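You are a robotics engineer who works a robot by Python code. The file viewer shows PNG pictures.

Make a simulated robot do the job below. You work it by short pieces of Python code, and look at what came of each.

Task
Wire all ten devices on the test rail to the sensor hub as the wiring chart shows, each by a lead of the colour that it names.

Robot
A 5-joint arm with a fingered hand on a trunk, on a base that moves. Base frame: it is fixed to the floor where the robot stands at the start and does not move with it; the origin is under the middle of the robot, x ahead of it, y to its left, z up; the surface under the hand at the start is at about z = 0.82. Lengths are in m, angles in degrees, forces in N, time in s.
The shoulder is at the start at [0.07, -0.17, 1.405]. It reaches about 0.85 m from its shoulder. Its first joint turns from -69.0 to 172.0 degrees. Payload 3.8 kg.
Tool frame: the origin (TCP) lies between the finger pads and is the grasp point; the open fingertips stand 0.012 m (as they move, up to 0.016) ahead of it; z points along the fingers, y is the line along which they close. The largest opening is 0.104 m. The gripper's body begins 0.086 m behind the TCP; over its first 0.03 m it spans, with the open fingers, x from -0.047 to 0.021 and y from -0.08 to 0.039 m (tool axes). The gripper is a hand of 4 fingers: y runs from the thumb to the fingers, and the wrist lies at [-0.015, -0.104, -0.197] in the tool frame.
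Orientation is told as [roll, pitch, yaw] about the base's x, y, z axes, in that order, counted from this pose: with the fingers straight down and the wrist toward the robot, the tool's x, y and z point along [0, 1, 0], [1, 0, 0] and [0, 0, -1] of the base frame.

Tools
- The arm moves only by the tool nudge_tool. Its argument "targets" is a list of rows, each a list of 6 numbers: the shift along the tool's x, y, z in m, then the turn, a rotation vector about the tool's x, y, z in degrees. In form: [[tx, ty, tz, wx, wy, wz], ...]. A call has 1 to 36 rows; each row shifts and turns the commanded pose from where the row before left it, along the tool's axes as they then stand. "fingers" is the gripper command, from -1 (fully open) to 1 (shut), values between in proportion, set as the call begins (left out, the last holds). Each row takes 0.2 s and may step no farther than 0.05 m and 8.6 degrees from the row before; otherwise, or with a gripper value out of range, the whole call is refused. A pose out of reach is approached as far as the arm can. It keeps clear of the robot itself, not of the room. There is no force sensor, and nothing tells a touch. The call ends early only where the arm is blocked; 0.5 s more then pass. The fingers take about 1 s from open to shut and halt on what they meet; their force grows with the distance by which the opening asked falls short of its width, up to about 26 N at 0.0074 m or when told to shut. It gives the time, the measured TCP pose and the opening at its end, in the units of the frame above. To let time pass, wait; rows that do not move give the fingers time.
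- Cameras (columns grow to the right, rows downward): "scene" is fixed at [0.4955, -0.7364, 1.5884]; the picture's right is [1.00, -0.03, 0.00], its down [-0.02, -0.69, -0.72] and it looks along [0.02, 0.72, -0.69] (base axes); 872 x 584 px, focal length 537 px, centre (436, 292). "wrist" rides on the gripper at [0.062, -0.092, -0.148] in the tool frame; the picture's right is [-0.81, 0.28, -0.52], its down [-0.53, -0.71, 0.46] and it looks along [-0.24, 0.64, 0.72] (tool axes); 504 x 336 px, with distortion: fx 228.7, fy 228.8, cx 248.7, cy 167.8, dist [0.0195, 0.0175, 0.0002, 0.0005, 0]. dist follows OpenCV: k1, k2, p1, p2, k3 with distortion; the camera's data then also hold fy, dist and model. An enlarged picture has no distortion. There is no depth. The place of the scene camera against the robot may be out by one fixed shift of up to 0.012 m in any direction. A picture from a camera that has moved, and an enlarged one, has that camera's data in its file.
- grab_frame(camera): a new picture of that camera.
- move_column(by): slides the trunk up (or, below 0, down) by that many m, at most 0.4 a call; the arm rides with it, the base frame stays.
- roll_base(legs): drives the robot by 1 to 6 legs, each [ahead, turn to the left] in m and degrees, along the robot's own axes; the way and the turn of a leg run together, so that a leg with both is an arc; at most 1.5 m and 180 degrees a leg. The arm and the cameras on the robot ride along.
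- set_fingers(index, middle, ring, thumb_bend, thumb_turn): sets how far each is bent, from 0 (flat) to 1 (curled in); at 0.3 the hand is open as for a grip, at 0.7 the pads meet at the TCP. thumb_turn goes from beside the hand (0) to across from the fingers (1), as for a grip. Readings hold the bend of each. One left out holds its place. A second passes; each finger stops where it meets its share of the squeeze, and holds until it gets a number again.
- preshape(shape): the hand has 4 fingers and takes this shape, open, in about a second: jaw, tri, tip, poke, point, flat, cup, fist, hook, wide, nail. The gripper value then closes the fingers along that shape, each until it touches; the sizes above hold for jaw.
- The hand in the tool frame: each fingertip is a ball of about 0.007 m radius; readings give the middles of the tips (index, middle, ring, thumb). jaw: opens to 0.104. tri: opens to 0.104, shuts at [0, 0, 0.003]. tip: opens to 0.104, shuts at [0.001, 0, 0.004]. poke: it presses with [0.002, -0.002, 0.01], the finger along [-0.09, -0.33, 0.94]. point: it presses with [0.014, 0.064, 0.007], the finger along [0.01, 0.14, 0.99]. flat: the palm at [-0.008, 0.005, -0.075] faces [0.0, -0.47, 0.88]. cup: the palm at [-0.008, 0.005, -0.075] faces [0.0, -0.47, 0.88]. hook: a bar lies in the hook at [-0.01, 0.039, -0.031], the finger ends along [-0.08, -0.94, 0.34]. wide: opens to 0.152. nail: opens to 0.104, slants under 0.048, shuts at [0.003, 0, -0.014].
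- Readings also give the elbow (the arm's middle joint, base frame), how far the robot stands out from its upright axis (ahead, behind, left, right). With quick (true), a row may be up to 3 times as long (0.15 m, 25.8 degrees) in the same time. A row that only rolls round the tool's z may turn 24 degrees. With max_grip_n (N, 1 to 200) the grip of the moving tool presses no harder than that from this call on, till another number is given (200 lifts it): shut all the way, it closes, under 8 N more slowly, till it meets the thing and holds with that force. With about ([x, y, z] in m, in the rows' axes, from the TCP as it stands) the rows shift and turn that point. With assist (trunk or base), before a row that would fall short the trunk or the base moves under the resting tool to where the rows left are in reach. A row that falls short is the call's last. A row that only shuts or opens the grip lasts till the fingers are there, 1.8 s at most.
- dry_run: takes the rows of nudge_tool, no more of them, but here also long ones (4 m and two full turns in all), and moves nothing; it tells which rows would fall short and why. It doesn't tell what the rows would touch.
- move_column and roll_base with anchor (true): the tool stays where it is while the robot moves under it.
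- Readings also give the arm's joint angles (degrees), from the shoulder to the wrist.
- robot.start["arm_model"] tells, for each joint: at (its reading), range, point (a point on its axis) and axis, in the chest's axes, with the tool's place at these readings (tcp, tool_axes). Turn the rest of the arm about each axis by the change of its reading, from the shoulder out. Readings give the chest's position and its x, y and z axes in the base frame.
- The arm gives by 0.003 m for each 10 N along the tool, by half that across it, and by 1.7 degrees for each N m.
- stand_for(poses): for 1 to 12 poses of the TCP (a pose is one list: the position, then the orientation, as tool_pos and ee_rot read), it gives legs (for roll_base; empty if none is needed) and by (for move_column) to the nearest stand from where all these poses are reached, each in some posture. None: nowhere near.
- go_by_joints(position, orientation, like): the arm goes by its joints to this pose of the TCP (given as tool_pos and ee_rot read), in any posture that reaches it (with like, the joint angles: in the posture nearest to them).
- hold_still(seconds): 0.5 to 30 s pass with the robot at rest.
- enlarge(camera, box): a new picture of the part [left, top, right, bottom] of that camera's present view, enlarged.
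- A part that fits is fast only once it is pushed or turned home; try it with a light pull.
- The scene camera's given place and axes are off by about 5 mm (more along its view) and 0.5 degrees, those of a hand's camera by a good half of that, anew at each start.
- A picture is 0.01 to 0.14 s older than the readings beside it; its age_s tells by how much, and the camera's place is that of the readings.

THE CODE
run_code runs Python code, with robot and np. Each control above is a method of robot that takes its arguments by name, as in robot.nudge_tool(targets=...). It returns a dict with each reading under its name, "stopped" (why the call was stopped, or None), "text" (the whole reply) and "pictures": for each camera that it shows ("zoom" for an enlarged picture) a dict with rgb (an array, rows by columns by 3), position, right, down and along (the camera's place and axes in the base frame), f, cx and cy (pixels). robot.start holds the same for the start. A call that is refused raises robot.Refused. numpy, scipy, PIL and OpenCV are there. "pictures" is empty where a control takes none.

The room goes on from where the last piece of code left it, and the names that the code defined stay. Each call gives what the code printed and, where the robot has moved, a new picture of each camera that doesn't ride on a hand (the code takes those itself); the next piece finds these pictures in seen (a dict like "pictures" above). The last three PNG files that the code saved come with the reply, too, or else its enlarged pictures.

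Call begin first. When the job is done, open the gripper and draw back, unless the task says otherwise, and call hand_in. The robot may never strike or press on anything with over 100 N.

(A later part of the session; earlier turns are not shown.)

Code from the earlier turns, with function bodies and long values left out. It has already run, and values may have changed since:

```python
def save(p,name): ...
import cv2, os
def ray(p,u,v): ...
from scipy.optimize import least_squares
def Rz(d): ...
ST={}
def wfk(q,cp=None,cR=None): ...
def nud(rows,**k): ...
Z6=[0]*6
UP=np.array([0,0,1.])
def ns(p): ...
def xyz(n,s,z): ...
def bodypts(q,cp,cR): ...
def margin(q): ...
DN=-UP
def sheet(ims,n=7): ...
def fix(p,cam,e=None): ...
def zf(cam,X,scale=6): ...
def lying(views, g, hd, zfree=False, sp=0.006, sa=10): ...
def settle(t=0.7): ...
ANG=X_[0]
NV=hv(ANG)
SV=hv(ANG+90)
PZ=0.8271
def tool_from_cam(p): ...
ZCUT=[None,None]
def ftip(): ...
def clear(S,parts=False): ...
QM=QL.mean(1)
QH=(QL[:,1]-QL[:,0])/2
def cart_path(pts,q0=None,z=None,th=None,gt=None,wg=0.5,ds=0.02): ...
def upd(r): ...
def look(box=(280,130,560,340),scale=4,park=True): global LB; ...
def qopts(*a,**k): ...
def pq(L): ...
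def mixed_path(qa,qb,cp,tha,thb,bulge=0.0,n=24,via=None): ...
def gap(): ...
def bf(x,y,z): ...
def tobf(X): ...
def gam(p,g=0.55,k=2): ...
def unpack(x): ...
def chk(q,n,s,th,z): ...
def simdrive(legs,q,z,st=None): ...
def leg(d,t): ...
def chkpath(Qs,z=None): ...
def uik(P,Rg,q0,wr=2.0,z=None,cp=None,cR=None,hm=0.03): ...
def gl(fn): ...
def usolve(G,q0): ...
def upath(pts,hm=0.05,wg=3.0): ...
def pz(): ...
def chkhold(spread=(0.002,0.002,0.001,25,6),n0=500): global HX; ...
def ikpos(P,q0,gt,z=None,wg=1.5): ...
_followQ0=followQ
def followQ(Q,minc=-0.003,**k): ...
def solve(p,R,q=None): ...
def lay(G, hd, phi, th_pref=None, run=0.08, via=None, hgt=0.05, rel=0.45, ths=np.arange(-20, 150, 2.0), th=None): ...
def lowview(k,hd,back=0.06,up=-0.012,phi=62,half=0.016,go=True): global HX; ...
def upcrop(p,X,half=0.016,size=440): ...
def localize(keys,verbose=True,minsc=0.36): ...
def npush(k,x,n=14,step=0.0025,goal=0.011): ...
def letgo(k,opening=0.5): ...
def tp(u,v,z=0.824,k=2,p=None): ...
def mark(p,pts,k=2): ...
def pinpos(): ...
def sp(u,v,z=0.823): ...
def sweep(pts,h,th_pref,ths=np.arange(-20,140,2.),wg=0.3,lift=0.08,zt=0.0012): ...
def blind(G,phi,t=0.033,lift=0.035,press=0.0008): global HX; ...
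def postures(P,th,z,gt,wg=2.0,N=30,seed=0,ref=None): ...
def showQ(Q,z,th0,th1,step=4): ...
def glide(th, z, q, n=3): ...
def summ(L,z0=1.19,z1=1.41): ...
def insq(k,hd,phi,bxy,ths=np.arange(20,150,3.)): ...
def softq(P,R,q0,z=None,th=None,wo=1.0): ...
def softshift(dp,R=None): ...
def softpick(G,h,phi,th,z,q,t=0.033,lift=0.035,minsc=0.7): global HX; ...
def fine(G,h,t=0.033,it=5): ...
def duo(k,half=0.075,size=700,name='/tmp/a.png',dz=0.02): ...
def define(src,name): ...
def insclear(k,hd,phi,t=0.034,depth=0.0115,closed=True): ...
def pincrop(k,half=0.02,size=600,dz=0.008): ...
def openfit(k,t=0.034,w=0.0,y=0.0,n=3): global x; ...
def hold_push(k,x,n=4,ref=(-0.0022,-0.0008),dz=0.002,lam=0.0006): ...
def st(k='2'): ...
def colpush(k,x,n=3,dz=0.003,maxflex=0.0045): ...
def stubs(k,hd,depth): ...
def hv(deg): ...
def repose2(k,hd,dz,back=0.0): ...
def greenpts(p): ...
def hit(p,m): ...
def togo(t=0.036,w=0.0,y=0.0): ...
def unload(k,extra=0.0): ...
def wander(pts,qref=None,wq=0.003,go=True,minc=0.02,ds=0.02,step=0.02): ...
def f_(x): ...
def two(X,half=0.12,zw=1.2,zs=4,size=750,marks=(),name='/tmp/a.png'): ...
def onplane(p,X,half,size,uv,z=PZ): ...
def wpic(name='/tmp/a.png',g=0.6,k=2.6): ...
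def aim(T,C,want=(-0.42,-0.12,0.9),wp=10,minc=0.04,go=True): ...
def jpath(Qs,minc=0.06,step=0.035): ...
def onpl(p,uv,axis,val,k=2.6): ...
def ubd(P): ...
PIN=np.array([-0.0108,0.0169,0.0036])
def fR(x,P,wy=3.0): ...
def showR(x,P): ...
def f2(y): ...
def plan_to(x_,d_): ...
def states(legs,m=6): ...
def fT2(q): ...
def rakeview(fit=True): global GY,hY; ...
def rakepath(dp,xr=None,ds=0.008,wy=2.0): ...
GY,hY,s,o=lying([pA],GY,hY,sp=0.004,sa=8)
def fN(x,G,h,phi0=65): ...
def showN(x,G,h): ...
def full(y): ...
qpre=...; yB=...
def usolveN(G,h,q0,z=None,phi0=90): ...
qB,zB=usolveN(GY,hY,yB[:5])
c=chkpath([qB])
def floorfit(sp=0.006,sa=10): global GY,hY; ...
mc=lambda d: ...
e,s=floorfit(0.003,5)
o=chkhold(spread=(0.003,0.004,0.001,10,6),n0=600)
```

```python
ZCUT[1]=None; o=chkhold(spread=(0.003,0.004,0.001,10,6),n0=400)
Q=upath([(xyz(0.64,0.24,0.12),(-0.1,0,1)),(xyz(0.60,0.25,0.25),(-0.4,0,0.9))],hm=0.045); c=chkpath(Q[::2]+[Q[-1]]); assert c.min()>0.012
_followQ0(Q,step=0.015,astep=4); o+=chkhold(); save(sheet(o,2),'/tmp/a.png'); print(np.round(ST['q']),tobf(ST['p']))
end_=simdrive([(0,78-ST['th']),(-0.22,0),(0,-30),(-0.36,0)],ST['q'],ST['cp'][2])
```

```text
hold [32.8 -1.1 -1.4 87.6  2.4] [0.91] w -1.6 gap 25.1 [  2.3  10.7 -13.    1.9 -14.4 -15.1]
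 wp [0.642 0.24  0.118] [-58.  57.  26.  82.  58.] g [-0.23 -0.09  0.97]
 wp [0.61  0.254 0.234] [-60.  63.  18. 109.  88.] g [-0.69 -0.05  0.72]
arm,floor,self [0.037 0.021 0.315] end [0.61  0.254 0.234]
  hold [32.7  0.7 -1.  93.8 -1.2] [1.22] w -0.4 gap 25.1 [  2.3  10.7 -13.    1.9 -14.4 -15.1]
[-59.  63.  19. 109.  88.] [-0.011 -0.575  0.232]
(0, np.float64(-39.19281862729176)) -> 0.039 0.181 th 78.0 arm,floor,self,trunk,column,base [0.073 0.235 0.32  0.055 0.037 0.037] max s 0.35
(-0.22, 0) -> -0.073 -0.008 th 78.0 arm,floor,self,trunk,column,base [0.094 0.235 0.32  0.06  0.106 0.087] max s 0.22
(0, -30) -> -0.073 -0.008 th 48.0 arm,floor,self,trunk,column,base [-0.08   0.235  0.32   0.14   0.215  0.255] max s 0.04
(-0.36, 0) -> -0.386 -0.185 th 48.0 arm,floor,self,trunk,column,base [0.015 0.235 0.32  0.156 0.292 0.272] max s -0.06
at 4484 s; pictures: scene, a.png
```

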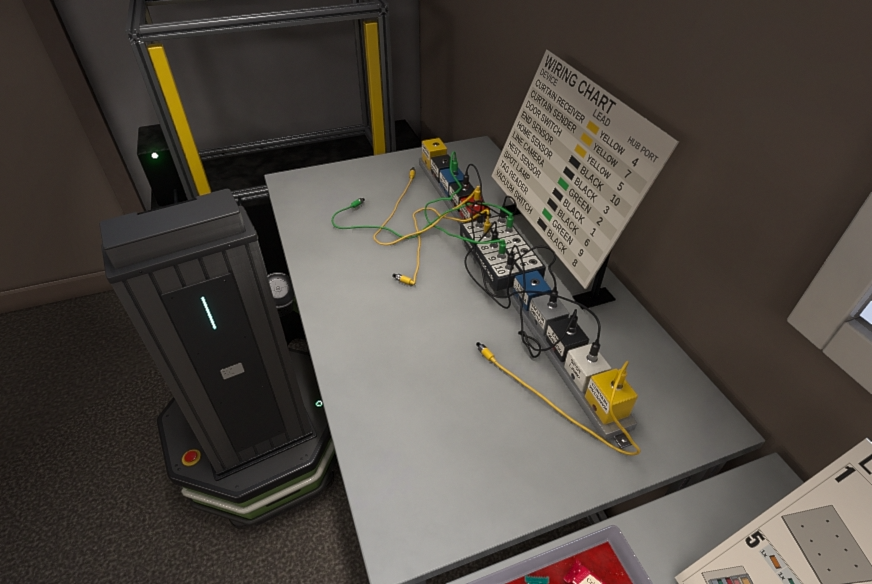

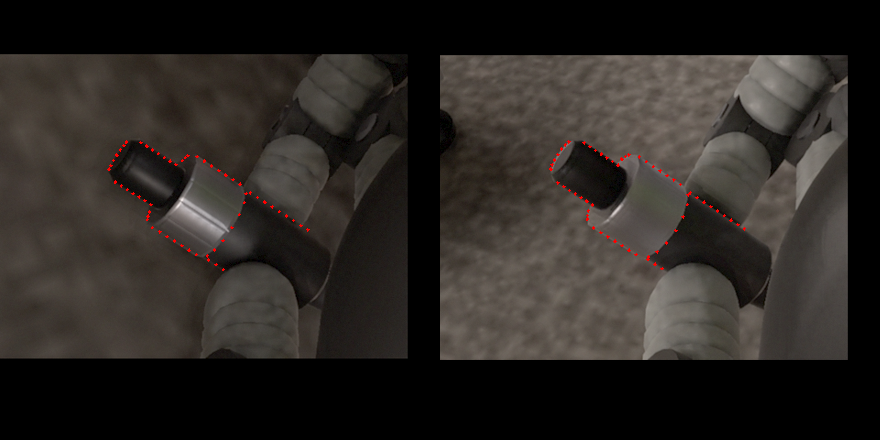

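```python
nud([Z6],fingers=1,max_grip_n=10); leg(0,78-ST['th']); leg(-0.22,0); print(gap(),np.round(ns(ST['p']),3))
qo=np.array([-14,28,112,-55,75.]); Q=mixed_path(ST['q'].copy(),qo,ST['cp'],ST['th'],ST['th'],0,24)[1:]; print(np.round([ns(wfk(q)[0]) for q in Q[::4]+[Q[-1]]],2).tolist()); c=chkpath(Q[::2]+[Q[-1]])
end_=simdrive([(0,-30),(-0.42,0)],qo,ST['cp'][2]); o=chkhold(); p=wpic()
```

```text
base [0.039 0.181 0.58 ] 78.4
base [-0.072 -0.011  0.579] 78.3
23.7 [ 0.418 -0.31   0.23 ]
[[0.42, -0.29, 0.22], [0.42, -0.2, 0.21], [0.42, -0.1, 0.19], [0.43, -0.01, 0.17], [0.43, 0.09, 0.15], [0.43, 0.17, 0.13], [0.43, 0.23, 0.12]]
arm,floor,self [0.109 0.126 0.017] end [0.431 0.231 0.12 ]
(0, -30) -> -0.072 -0.011 th 48.3 arm,floor,self,trunk,column,base [0.153 0.126 0.021 0.139 0.213 0.256] max s 0.22
(-0.42, 0) -> -0.436 -0.219 th 48.3 arm,floor,self,trunk,column,base [0.194 0.126 0.021 0.157 0.293 0.276] max s -0.02
  hold [32.2  0.5 -0.3 91.2 -0.5] [1.09] w -0.7 gap 23.7 [  2.3  10.7 -13.    2.4 -13.  -14.4]
at 4489 s; pictures: scene, a.png
```

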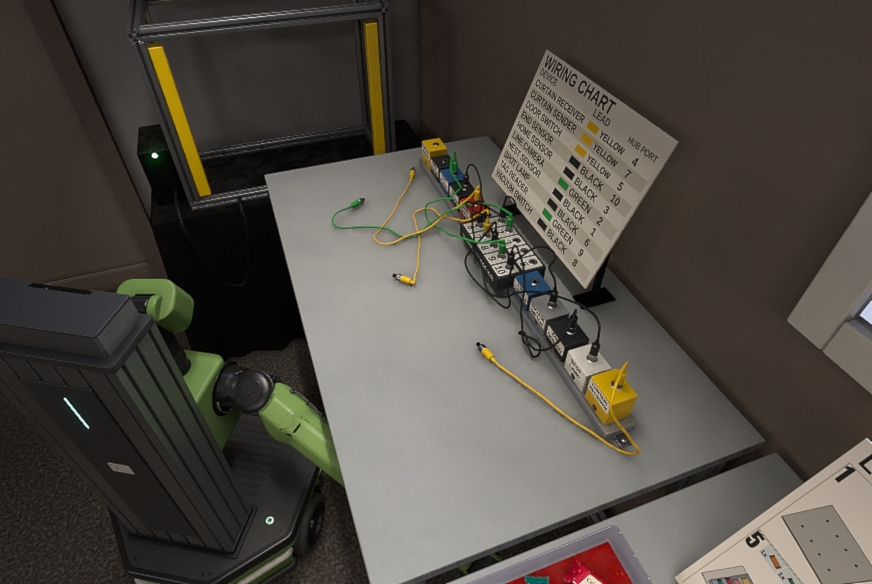

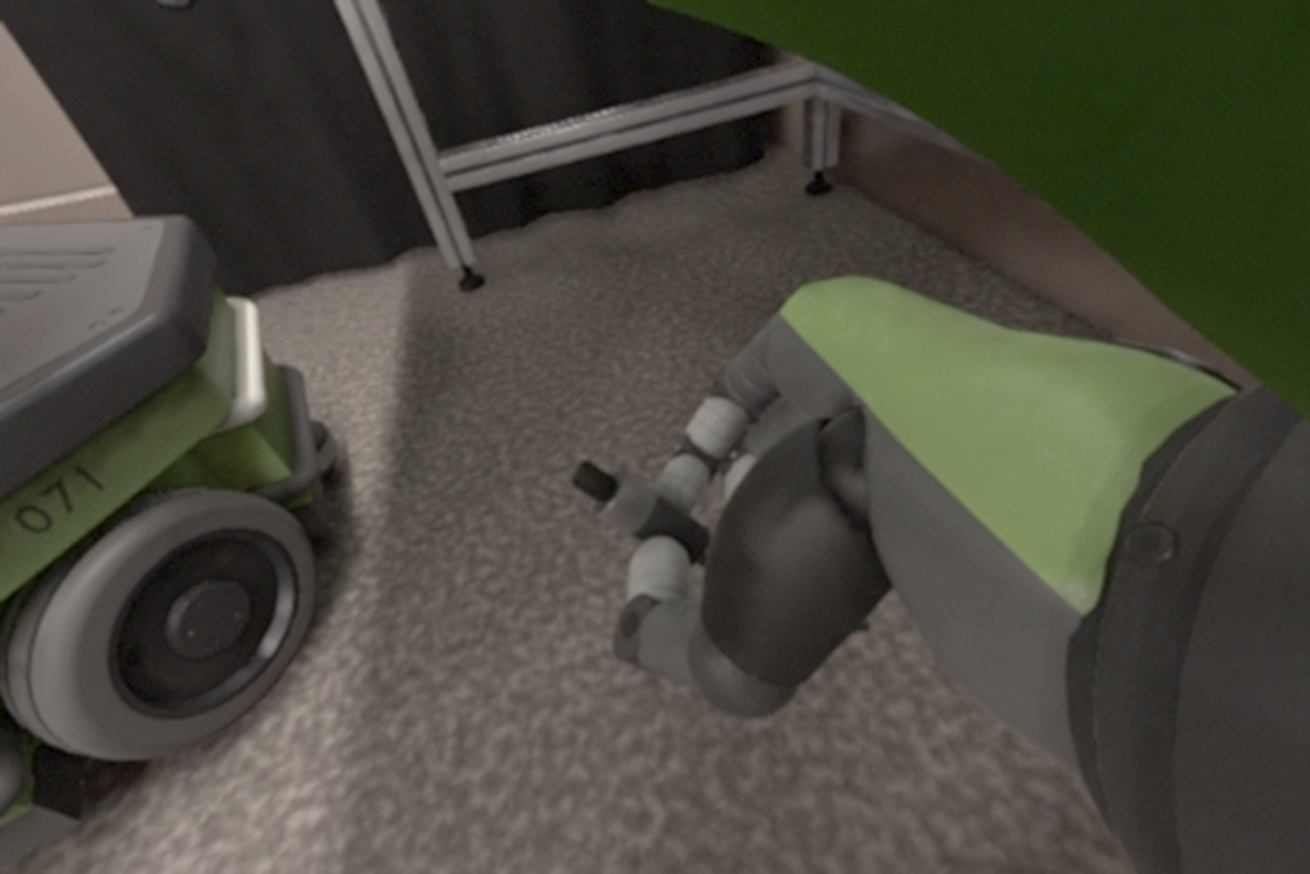

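```python
mc(0.035); c=chkpath(Q[::2]+[Q[-1]]); assert c.min()>0.025
_followQ0(Q,step=0.02,astep=5); print(gap()); leg(0,-30); leg(-0.40,0); o=chkhold(); print(np.round(ns(ST['p']),3))
c=[chk(ST['q'],*ns(ST['cp'])[:2],ST['th'],ST['cp'][2]+d)[0] for d in np.linspace(0,0.87,10)]; print(np.round(c,3))
end_=simdrive([(0,35)],ST['q'],ST['cp'][2]+0.3); look((0,280,400,584),2.5,park=False)
```

```text
arm,floor,self [0.106 0.159 0.036] end [0.432 0.231 0.154]
24.8
base [-0.073 -0.011  0.617] 48.0
base [-0.421 -0.206  0.618] 48.2
  hold [33.   1.6 -0.  98.9 -2.5] [1.18] w -1.1 gap 25.2 [  4.1  10.5 -13.8   3.2 -14.7 -14.7]
[ 0.134 -0.25   0.157]
[0.25  0.25  0.25  0.23  0.157 0.097 0.064 0.078 0.147 0.233]
(0, 35) -> -0.421 -0.207 th 83.2 arm,floor,self,trunk,column,base [0.216 0.464 0.277 0.479 0.551 0.47 ] max s 0.08
at 4505 s; pictures: scene, a.png
```

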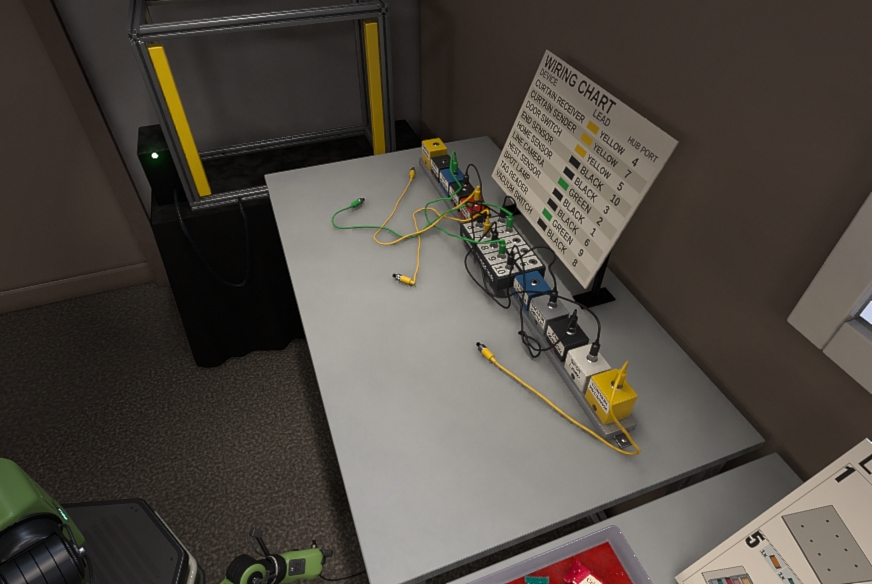

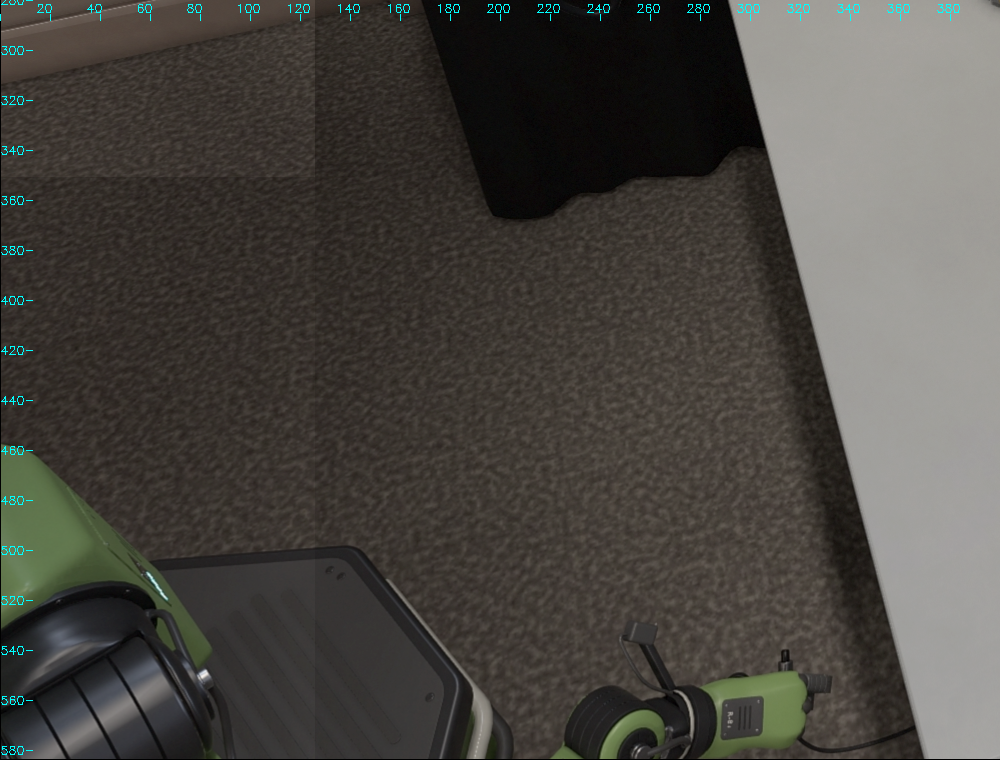

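```python
mc(0.3); leg(0,30); print(gap())
c=[chk(ST['q'],*ns(ST['cp'])[:2],ST['th'],z)[0] for z in np.linspace(ST['cp'][2],1.48,15)]; assert min(c)>0.08
mc(0.3); mc(1.48-ST['cp'][2]); o=chkhold(); print(np.round(ns(ST['p']),3))
Q=cart_path([bf(0.45,-0.30,1.25),bf(0.42,-0.28,1.53)],gt=np.array([-0.75,0,0.66]),wg=1.0); followQ(Q,step=0.02,astep=4); o+=chkhold(); settle(2.0)
print(np.round(ns(ST['p']),3),np.round(ST['q'])); save(sheet(o,2),'/tmp/b.png'); look((0,0,450,450),2,park=False)
```

```text
base [-0.419 -0.208  0.916] 77.6
26.9
  hold [ 33.    2.4   0.2 102.1   1. ] [1.77] w 1.1 gap 26.0 [  3.8  12.2 -13.    3.6 -13.8 -15.1]
[0.085 0.027 1.022]
  wp [0.078 0.044 1.237] err 0.025 [-30.  99. 136. -45. 113.] g [-0.21 -0.36  0.91] clear 0.264 lim 8
  wp [0.038 0.009 1.53 ] err 0.000 [ -3. 125.  93.  69. 149.] g [-0.64 -0.08  0.77] clear 0.462 lim 7
  hold [ 32.9   2.2  -0.1 110.7  -1.4] [1.32] w -0.5 gap 24.6 [  4.7  10.2 -12.2   2.8 -14.4 -15.5]
[0.036 0.008 1.532] [ -3. 125.  93.  69. 149.]
at 4544 s; pictures: scene, b.png, a.png
```

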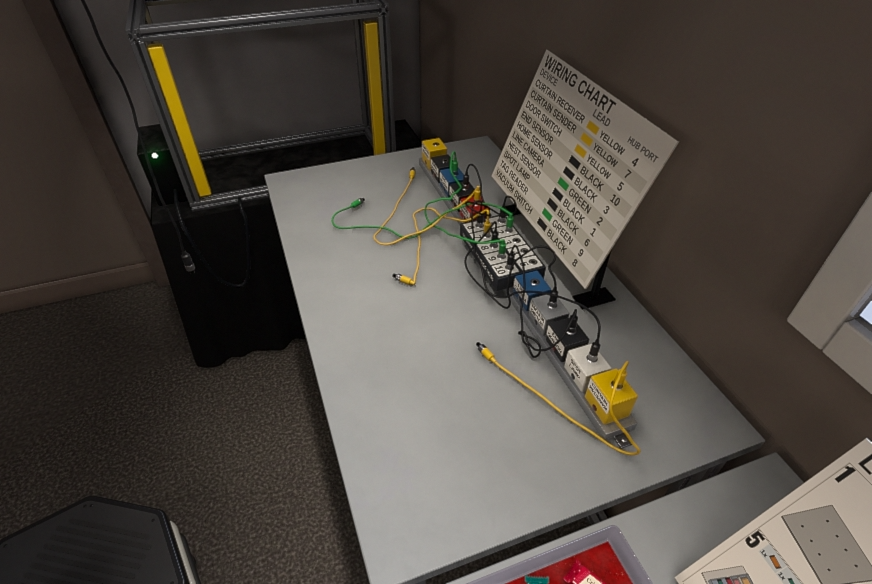

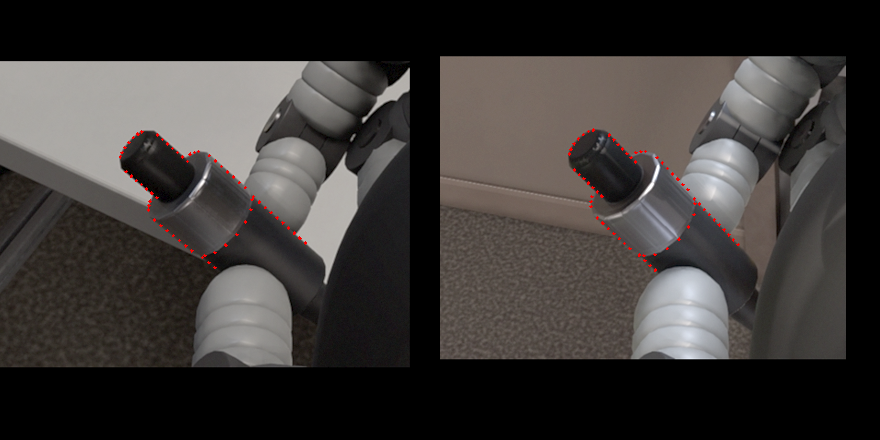

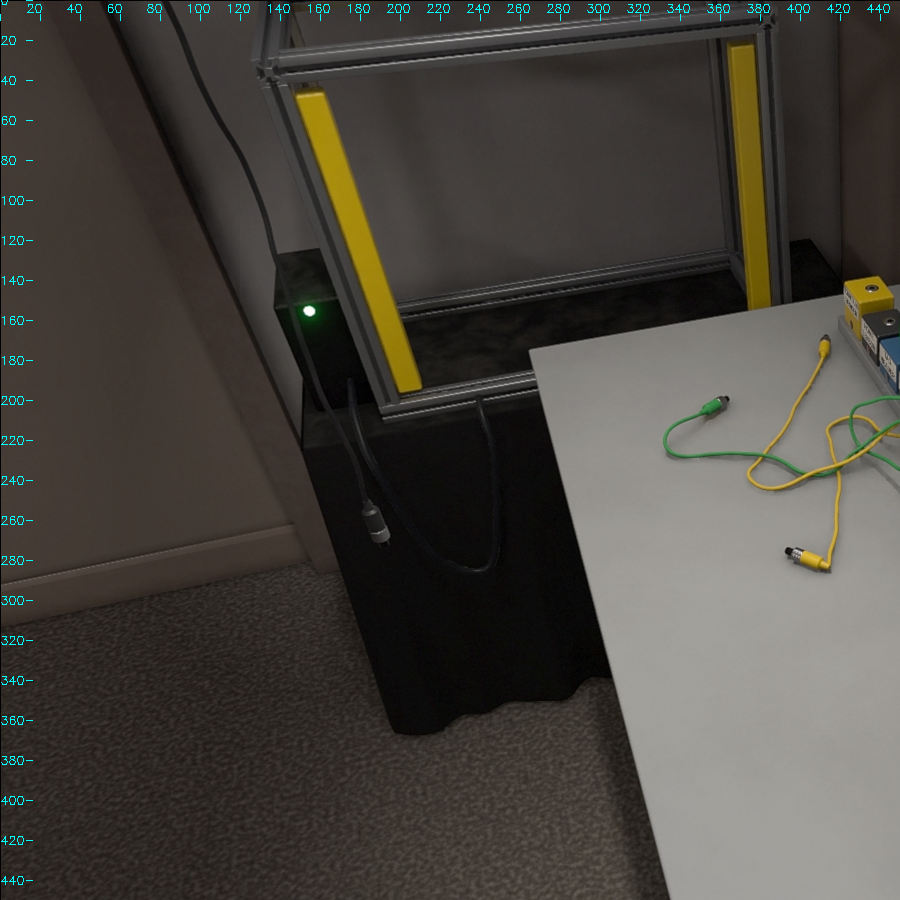

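```python
def lowtip(u,v):
    ps=fix(seen['scene'],'scene'); o_,d_=ray(ps,u,v); t=((ST['p']-o_)[:2]@d_[:2])/(d_[:2]@d_[:2]); return np.round(ns(o_+d_*t),3)
lt=lowtip(192,274); print('low tip',lt); assert lt[2]>0.87
nud([Z6],fingers=1,max_grip_n=12)
v_=np.array([-0.02,-0.058])-ns(ST['cp'])[:2]; t1=np.degrees(np.arctan2(v_[1],v_[0]))+ANG
leg(0,(t1-ST['th'])/2); leg(0,t1-ST['th']); settle(1.0); print(gap(),np.round(ns(ST['p']),3))
leg(np.linalg.norm(v_)/2,0); leg(np.linalg.norm(np.array([-0.02,-0.058])-ns(ST['cp'])[:2]),0); settle(2.0); o=chkhold(); print(np.round(ns(ST['p']),3))
for G_ in (xyz(0.41,0.35,PZ),):
  for phi_ in (95,105):
    for h_ in (110,120,135):
        L=[l for l in qopts(G_,h_,phi_,np.arange(50,130,4.)) if l[1]<1.43]; print(phi_,h_,[(int(l[0]),round(margin(l[2])),round(l[1],2)) for l in L][::2], np.round(L[len(L)//2][2]) if L else '')
```

```text
low tip [0.065 0.014 0.917]
base [-0.42  -0.208  1.481] 58.4
base [-0.421 -0.208  1.481] 39.1
23.3 [ 0.071 -0.324  1.534]
base [-0.217 -0.133  1.481] 39.1
base [-0.021 -0.059  1.481] 39.2
  hold [ 34.    1.6   0.3 113.6  -5.7] [1.44] w -0.4 gap 24.2 [  4.1  10.8 -13.7   3.7 -13.4 -14.7]
[ 0.472 -0.173  1.533]
95 110 [(110, 6, np.float64(1.25)), (118, 29, np.float64(1.38))] [ -2.  34.  92. -96.  92.]
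95 120 [(110, 15, np.float64(1.27)), (118, 35, np.float64(1.38))] [ -6.  35.  93. -89.  85.]
95 135 [(106, 22, np.float64(1.26)), (114, 39, np.float64(1.36))] [-10.  35.  91. -76.  75.]
105 110 [(114, 4, np.float64(1.28)), (122, 29, np.float64(1.41))] [  0.  34.  81. -97.  87.]
105 120 [(114, 10, np.float64(1.28)), (122, 31, np.float64(1.4))] [ -4.  35.  86. -94.  81.]
105 135 [(110, 10, np.float64(1.23)), (118, 30, np.float64(1.35))] [ -9.  37.  91. -85.  73.]
at 4556 s; pictures: scene, 8890_zoom.png
```

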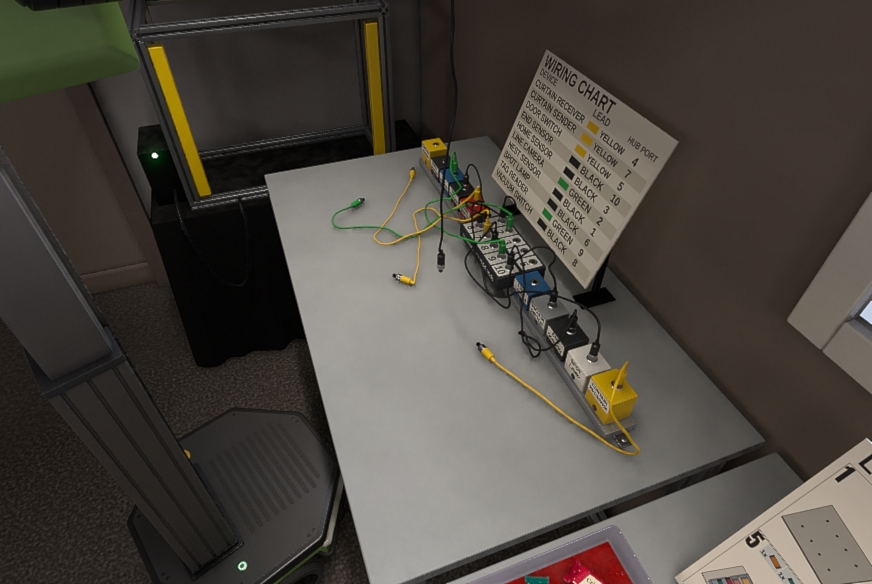

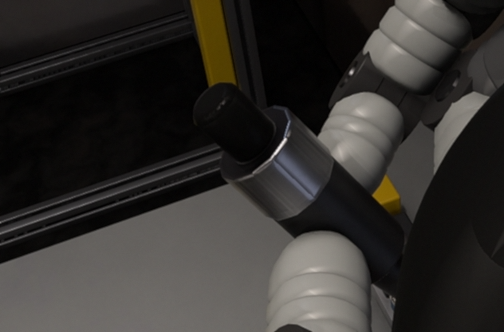

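```python
gA=np.array([-0.7,0,0.7]); th0=ST['th']; P0_=ns(ST['p'])
for i in range(1,6):
    f=i/5; leg(0,th0+(108-th0)*f-ST['th']); Pn=P0_+(np.array([0.50,0.39,1.53])-P0_)*f
    Q=cart_path([xyz(*Pn)],gt=gA,wg=0.7); followQ(Q,step=0.015,astep=4); print(gap())
    assert gap()>20
settle(3.0); o=chkhold(); print(np.round(ns(ST['p']),3),np.round(ST['q'])); look((260,20,520,260),4,park=False)
```

```text
base [-0.02  -0.057  1.481] 52.6
  wp [ 0.478 -0.061  1.532] err 0.000 [ -4. 124.  93.  72. 150.] g [-0.67 -0.05  0.74] clear 0.293 lim 22
24.2
base [-0.02  -0.056  1.481] 66.4
  wp [0.483 0.052 1.532] err 0.000 [ -5. 123.  89.  74. 152.] g [-0.7  -0.05  0.71] clear 0.253 lim 20
24.0
base [-0.019 -0.057  1.48 ] 80.6
  wp [0.489 0.165 1.531] err 0.000 [ -8. 120.  80.  77. 152.] g [-0.72 -0.07  0.69] clear 0.223 lim 20
24.0
base [-0.021 -0.058  1.481] 94.1
  wp [0.494 0.277 1.531] err 0.000 [-11. 118.  66.  80. 153.] g [-0.73 -0.09  0.67] clear 0.208 lim 19
23.4
base [-0.021 -0.058  1.482] 108.3
  wp [0.5  0.39 1.53] err 0.000 [-16. 114.  46.  86. 154.] g [-0.74 -0.1   0.66] clear 0.201 lim 18
23.4
  hold [ 32.7   1.7   0.4 112.3  -3.4] [1.25] w -0.0 gap 23.4 [  4.1  10.8 -13.7   3.  -12.6 -14.8]
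[0.503 0.391 1.529] [-16. 114.  46.  86. 154.]
at 4582 s; pictures: scene, a.png
```

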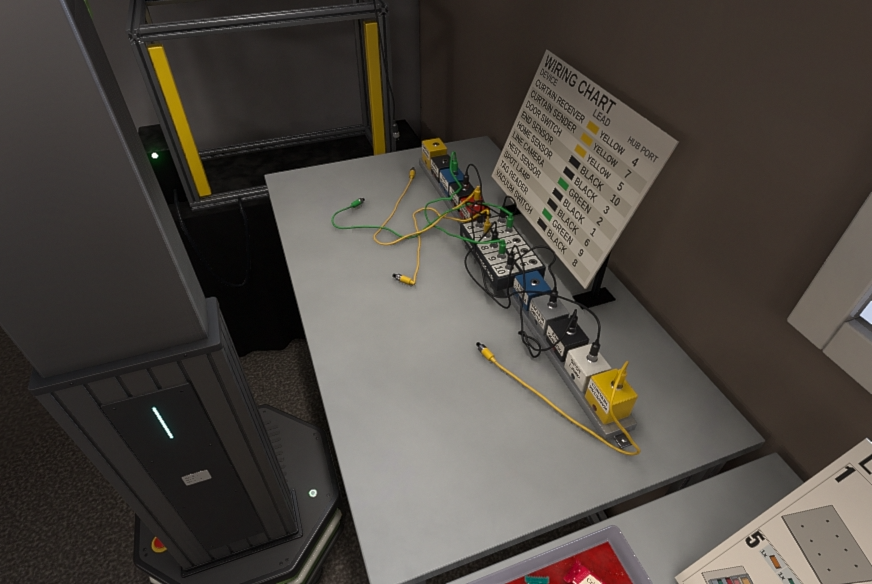

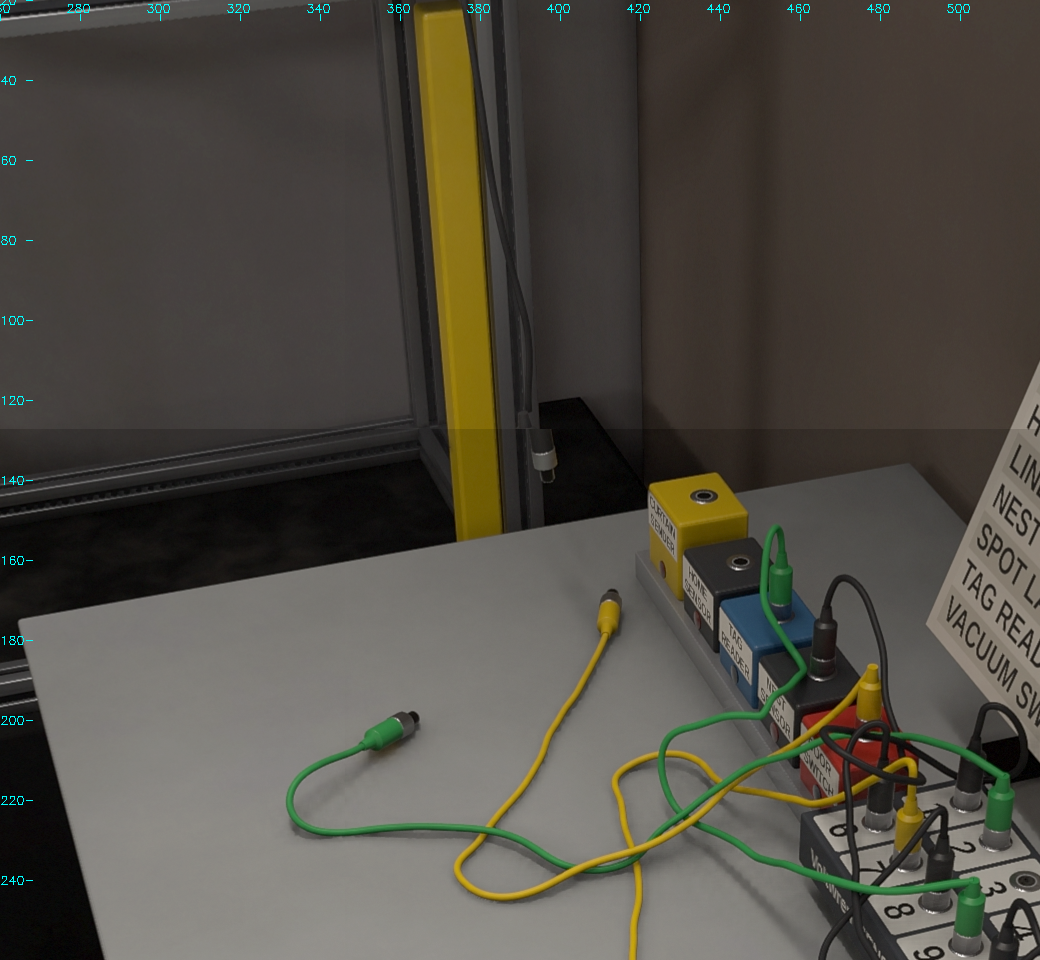

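```python
Q=cart_path([xyz(0.475,0.385,1.47)],gt=gA,wg=0.7); followQ(Q,step=0.012,astep=4); settle(6.0)
Q=cart_path([xyz(0.475,0.385,1.432),xyz(0.475,0.33,1.40),xyz(0.48,0.22,1.32)],gt=gA,wg=0.7); followQ(Q,step=0.01,astep=4); settle(1.0); print(gap()); look((260,20,520,260),4,park=False)
qL=[l for l in qopts(xyz(0.40,0.35,PZ),125,100,np.arange(104,124,2.))]; pq(qL)
```

```text
wp [0.475 0.385 1.47 ] err 0.000 [-23. 114.  51.  88. 150.] g [-0.75  0.03  0.66] clear 0.202 lim 19
  wp [0.475 0.385 1.432] err 0.000 [-27. 112.  52.  85. 147.] g [-0.75  0.05  0.66] clear 0.213 lim 23
  wp [0.475 0.33  1.4  ] err 0.000 [-29. 107.  51.  97. 139.] g [-0.81  0.01  0.58] clear 0.192 lim 18
  wp [0.48  0.232 1.311] err 0.015 [-37.  90.  49. 107. 153.] g [-0.96  0.26  0.12] clear 0.164 lim 8
23.4
  th 110 z 1.234 [   2.   36.  108. -108.   71.] m 6 g 1.2
  th 112 z 1.273 [  -2.   36.  103. -102.   74.] m 13 g 1.4
  th 114 z 1.305 [ -5.  36.  98. -96.  78.] m 18 g 1.7
  th 116 z 1.334 [ -7.  36.  94. -91.  81.] m 23 g 1.8
  th 118 z 1.359 [ -8.  35.  90. -87.  83.] m 28 g 2.0
  th 120 z 1.382 [-10.  35.  85. -82.  85.] m 32 g 2.2
  th 122 z 1.404 [-10.  35.  81. -78.  87.] m 36 g 2.3
at 4602 s; pictures: scene, a.png
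```

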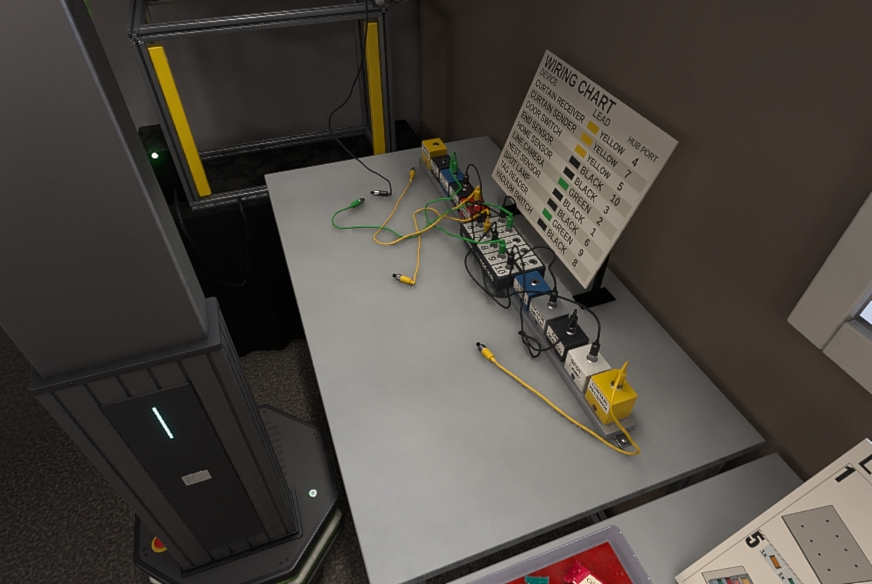

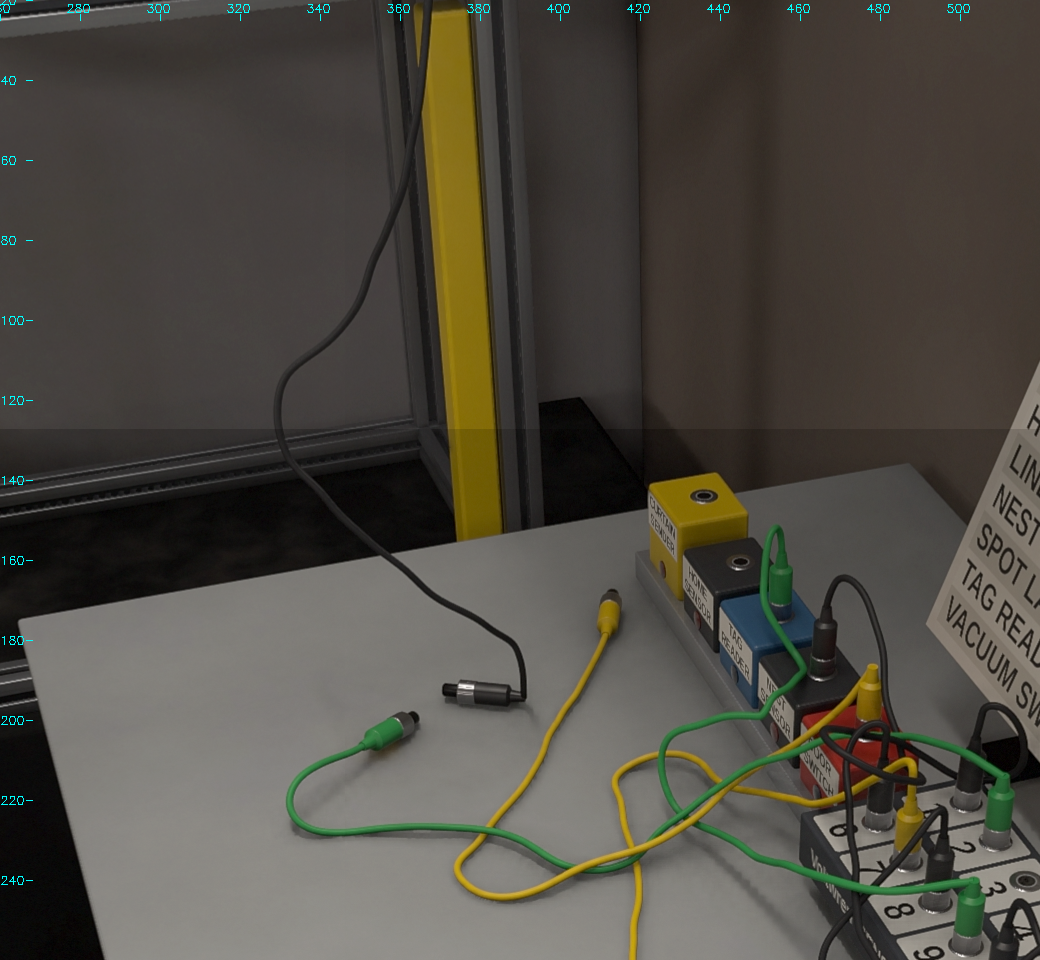

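```python
qm=ikpos(xyz(0.47,0.12,1.12),[-30,60,115,-60,110],(-0.6,0,0.8),wg=0.6)
Q=mixed_path(ST['q'].copy(),qm,ST['cp'],ST['th'],ST['th'],0,30)
for q in Q[::3]:
    p,R=wfk(q); print(np.round(ns(p),2),np.round(q),'g',np.round(R.T@DN,2),'x',np.round(ns(R[:,0]),1),'%.2f'%clear(bodypts(q,ST['cp'],ST['cR'])).min())
```

```text
ik [0.472 0.121 1.118] [ -47.   67.  135. -106.   30.] g [0.8  0.45 0.4 ] x head -141
[0.48 0.23 1.31] [-37.  90.  49. 107. 153.] g [-0.96  0.26  0.12] x [-0.2  0.2  1. ] 0.16
[0.48 0.23 1.29] [-39.  89.  51. 105. 142.] g [-0.97  0.12  0.22] x [-0.2  0.   1. ] 0.16
[0.47 0.22 1.27] [-41.  89.  52. 103. 131.] g [-0.95  0.02  0.32] x [-0.3 -0.1  0.9] 0.16
[0.47 0.21 1.25] [-44.  89.  53. 101. 121.] g [-0.91 -0.05  0.41] x [-0.4 -0.2  0.9] 0.16
[0.47 0.2  1.23] [-47.  90.  54. 100. 112.] g [-0.87 -0.11  0.48] x [-0.4 -0.3  0.9] 0.15
[0.46 0.2  1.21] [-50.  90.  56.  97. 104.] g [-0.82 -0.16  0.55] x [-0.4 -0.4  0.8] 0.15
[0.46 0.19 1.19] [-53.  91.  58.  95.  95.] g [-0.76 -0.19  0.62] x [-0.5 -0.5  0.8] 0.15
[0.46 0.18 1.17] [-57.  91.  59.  92.  87.] g [-0.7  -0.22  0.68] x [-0.5 -0.5  0.7] 0.15
[0.46 0.17 1.15] [-60.  91.  61.  89.  79.] g [-0.63 -0.24  0.73] x [-0.5 -0.6  0.6] 0.16
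[0.46 0.16 1.13] [-62.  91.  63.  86.  71.] g [-0.56 -0.26  0.79] x [-0.5 -0.7  0.6] 0.16
[0.47 0.12 1.12] [ -47.   67.  135. -106.   30.] g [0.8  0.45 0.4 ] x [-0.6 -0.2 -0.8] 0.27
at 4602 s; pictures: none, as the robot has not moved
```

```python
def wristpath(P1,q1,n=40,wp=25):
    q0=ST['q'].copy(); p0=wfk(q0)[0]; Q=[]; q=q0.copy()
    for t in np.linspace(0,1,n+1)[1:]:
        ql=q0+(q1-q0)*t; qp=q.copy(); P=p0+(P1-p0)*t
        f=lambda x:np.r_[(wfk(x)[0]-P)*wp,(x[3]-ql[3])*0.3,(x[4]-ql[4])*0.1,(x-qp)*0.05,(x-ql)[:3]*0.01,np.maximum(np.abs(x-QM)-(QH-7),0)*0.5]
        q=least_squares(f,qp,method='lm').x; Q.append(q)
    for q in Q[::4]+[Q[-1]]:
        p,R=wfk(q); print(np.round(ns(p),2),np.round(q),'g',np.round(R.T@DN,2),'x',np.round(ns(R[:,0]),1),'%.2f'%clear(bodypts(q,ST['cp'],ST['cR'])).min())
    return Q
Q=wristpath(xyz(0.50,0.22,1.10),np.array([-20,50,120,-70,100.]))
```

```text
[0.48 0.24 1.3 ] [-38.  90.  50. 103. 152.] g [-0.95  0.26  0.15] x [-0.2  0.2  1. ] 0.17
[0.48 0.27 1.24] [-41.  90.  55.  86. 147.] g [-0.91  0.26  0.32] x [-0.3  0.2  0.9] 0.17
[0.48 0.3  1.19] [-44.  91.  61.  69. 142.] g [-0.84  0.25  0.49] x [-0.5  0.3  0.8] 0.18
[0.49 0.32 1.14] [-47.  92.  68.  52. 137.] g [-0.73  0.22  0.64] x [-0.6  0.3  0.7] 0.20
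[0.49 0.33 1.1 ] [-50.  92.  75.  34. 132.] g [-0.6   0.17  0.78] x [-0.7  0.3  0.6] 0.22
[0.49 0.33 1.07] [-52.  93.  83.  16. 126.] g [-0.43  0.11  0.89] x [-0.8  0.4  0.4] 0.22
[0.49 0.32 1.04] [-54.  93.  91.  -3. 120.] g [-0.24  0.05  0.97] x [-0.9  0.4  0.2] 0.21
[0.5  0.31 1.03] [-56.  93.  99. -21. 114.] g [-0.03  0.    1.  ] x [-0.9  0.4  0. ] 0.21
[0.5  0.29 1.04] [-57.  93. 107. -40. 108.] g [ 0.17 -0.04  0.98] x [-0.9  0.4 -0.2] 0.21
[0.5  0.26 1.05] [-58.  93. 114. -57. 103.] g [ 0.36 -0.07  0.93] x [-0.8  0.4 -0.4] 0.22
[0.5  0.24 1.07] [-59.  92. 120. -70.  99.] g [ 0.48 -0.1   0.87] x [-0.8  0.5 -0.5] 0.22
at 4602 s; pictures: none, as the robot has not moved
```

```python
followQ(Q[:37],step=0.015,astep=4); settle(1.0); print(gap(),np.round(ns(pinpos()),3)); look((260,60,520,300),4,park=False)
for G_ in (xyz(0.50,0.29,PZ),xyz(0.40,0.37,PZ)):
    out=[]
    for h_ in range(105,200,12):
        L=[l for l in qopts(G_,h_,56,np.arange(50,150,4.)) if l[1]<1.43 and l[3]>0.6]
        if L: b_=max(L,key=lambda l:margin(l[2])); out.append('%d(th%d m%d)'%(h_,b_[0],margin(b_[2])))
    print(np.round(ns(G_),2),' '.join(out))
```

```text
23.7 [0.495 0.261 1.063]
[0.5  0.29 0.83] 105(th90 m32) 117(th94 m54) 129(th102 m23) 141(th114 m38) 153(th122 m35) 165(th130 m31) 177(th134 m27) 189(th134 m21)
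[0.4  0.37 0.83] 105(th118 m24) 117(th102 m25) 129(th102 m47) 141(th114 m30) 153(th122 m36) 165(th130 m33) 177(th138 m31) 189(th146 m28)
at 4613 s; pictures: scene, a.png
```

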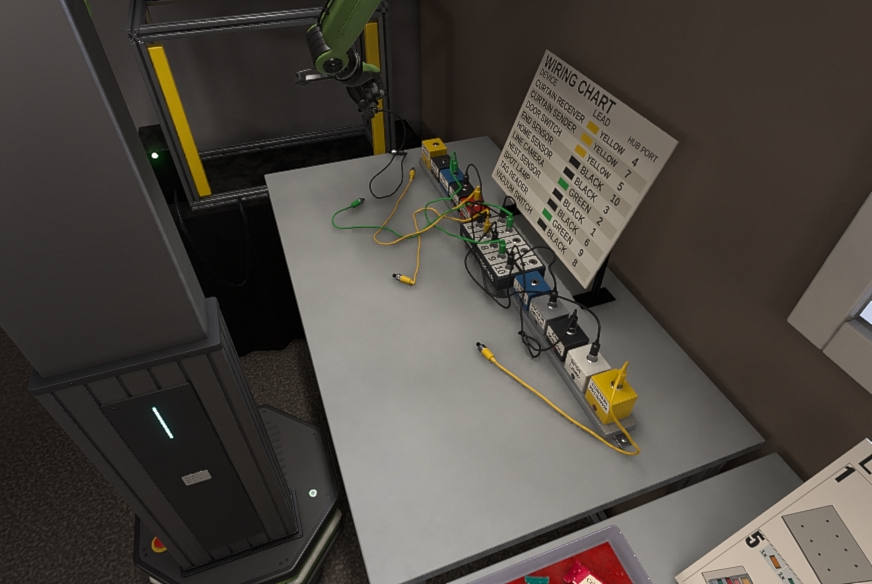

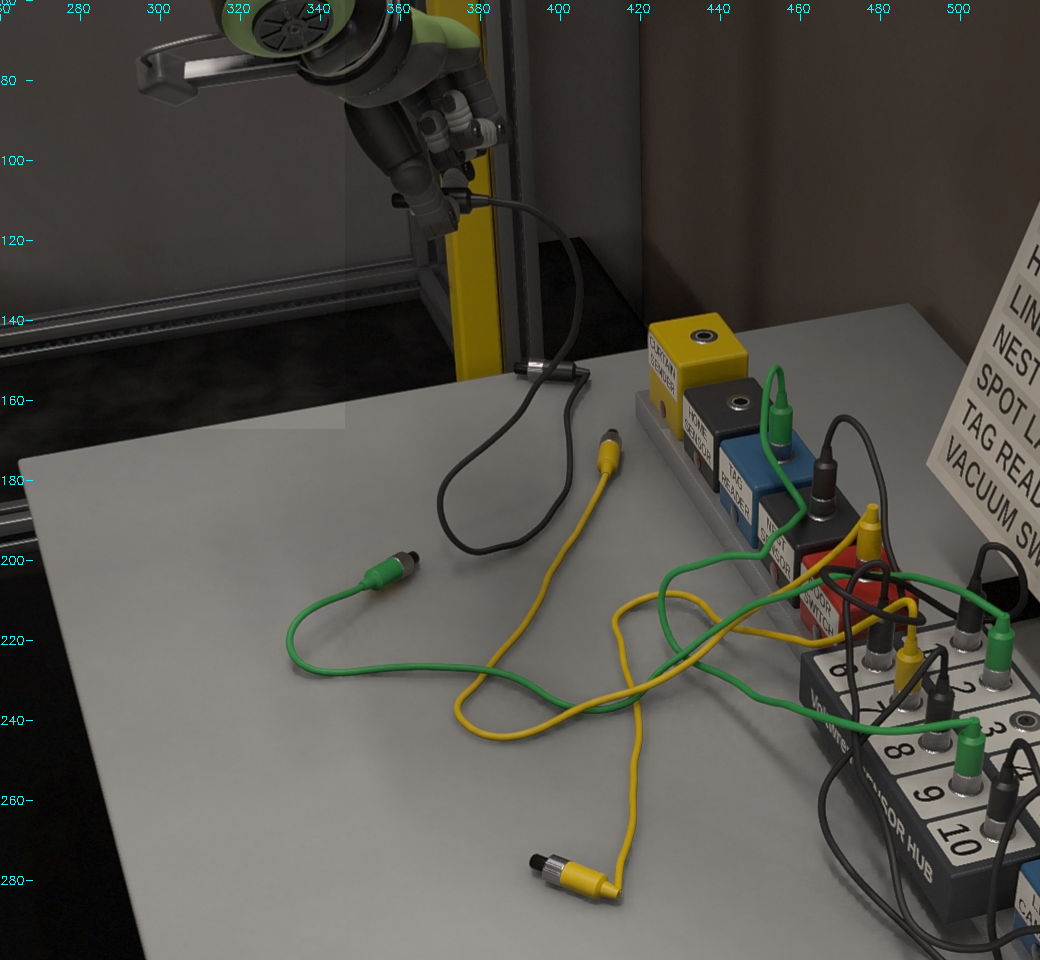

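```python
gB=ST['R'].T@DN; th0=ST['th']; P0_=ns(ST['p']); PE=np.array([0.44,-0.10,0.99])
for i in range(1,5):
    f=i/4; Pn=P0_+(PE-P0_)*f; Pm=P0_+(PE-P0_)*(f-0.125)
    Q=cart_path([xyz(*Pm)],gt=gB,wg=0.7); followQ(Q,step=0.015,astep=4); leg(0,th0+(72-th0)*f-ST['th'])
    Q=cart_path([xyz(*Pn)],gt=gB,wg=0.7); followQ(Q,step=0.015,astep=4); assert gap()>20
settle(1.0); look((280,110,560,360),4,park=False)
```

```text
wp [0.494 0.214 1.043] err 0.000 [-56.  83. 119. -67.  99.] g [ 0.37 -0.08  0.93] clear 0.211 lim 10
base [-0.021 -0.057  1.481] 99.1
  wp [0.486 0.169 1.036] err 0.000 [-54.  83. 119. -54.  99.] g [ 0.18 -0.03  0.98] clear 0.191 lim 10
  wp [0.479 0.124 1.028] err 0.000 [-56.  79. 123. -62.  95.] g [0.27 0.01 0.96] clear 0.211 lim 10
base [-0.02  -0.058  1.482] 90.2
  wp [0.471 0.079 1.02 ] err 0.000 [-53.  75. 122. -52.  92.] g [0.1  0.02 0.99] clear 0.193 lim 10
  wp [0.463 0.035 1.013] err 0.000 [-56.  73. 125. -60.  86.] g [0.24 0.08 0.97] clear 0.197 lim 10
base [-0.021 -0.059  1.481] 81.0
  wp [ 0.455 -0.01   1.005] err 0.000 [-52.  66. 124. -52.  82.] g [0.09 0.05 0.99] clear 0.191 lim 11
  wp [ 0.448 -0.055  0.998] err 0.000 [-56.  66. 125. -59.  78.] g [0.23 0.13 0.96] clear 0.181 lim 10
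base [-0.021 -0.057  1.48 ] 71.9
  wp [ 0.44 -0.1   0.99] err 0.000 [-52.  61. 124. -54.  75.] g [0.13 0.09 0.99] clear 0.175 lim 12
at 4633 s; pictures: scene, a.png
```

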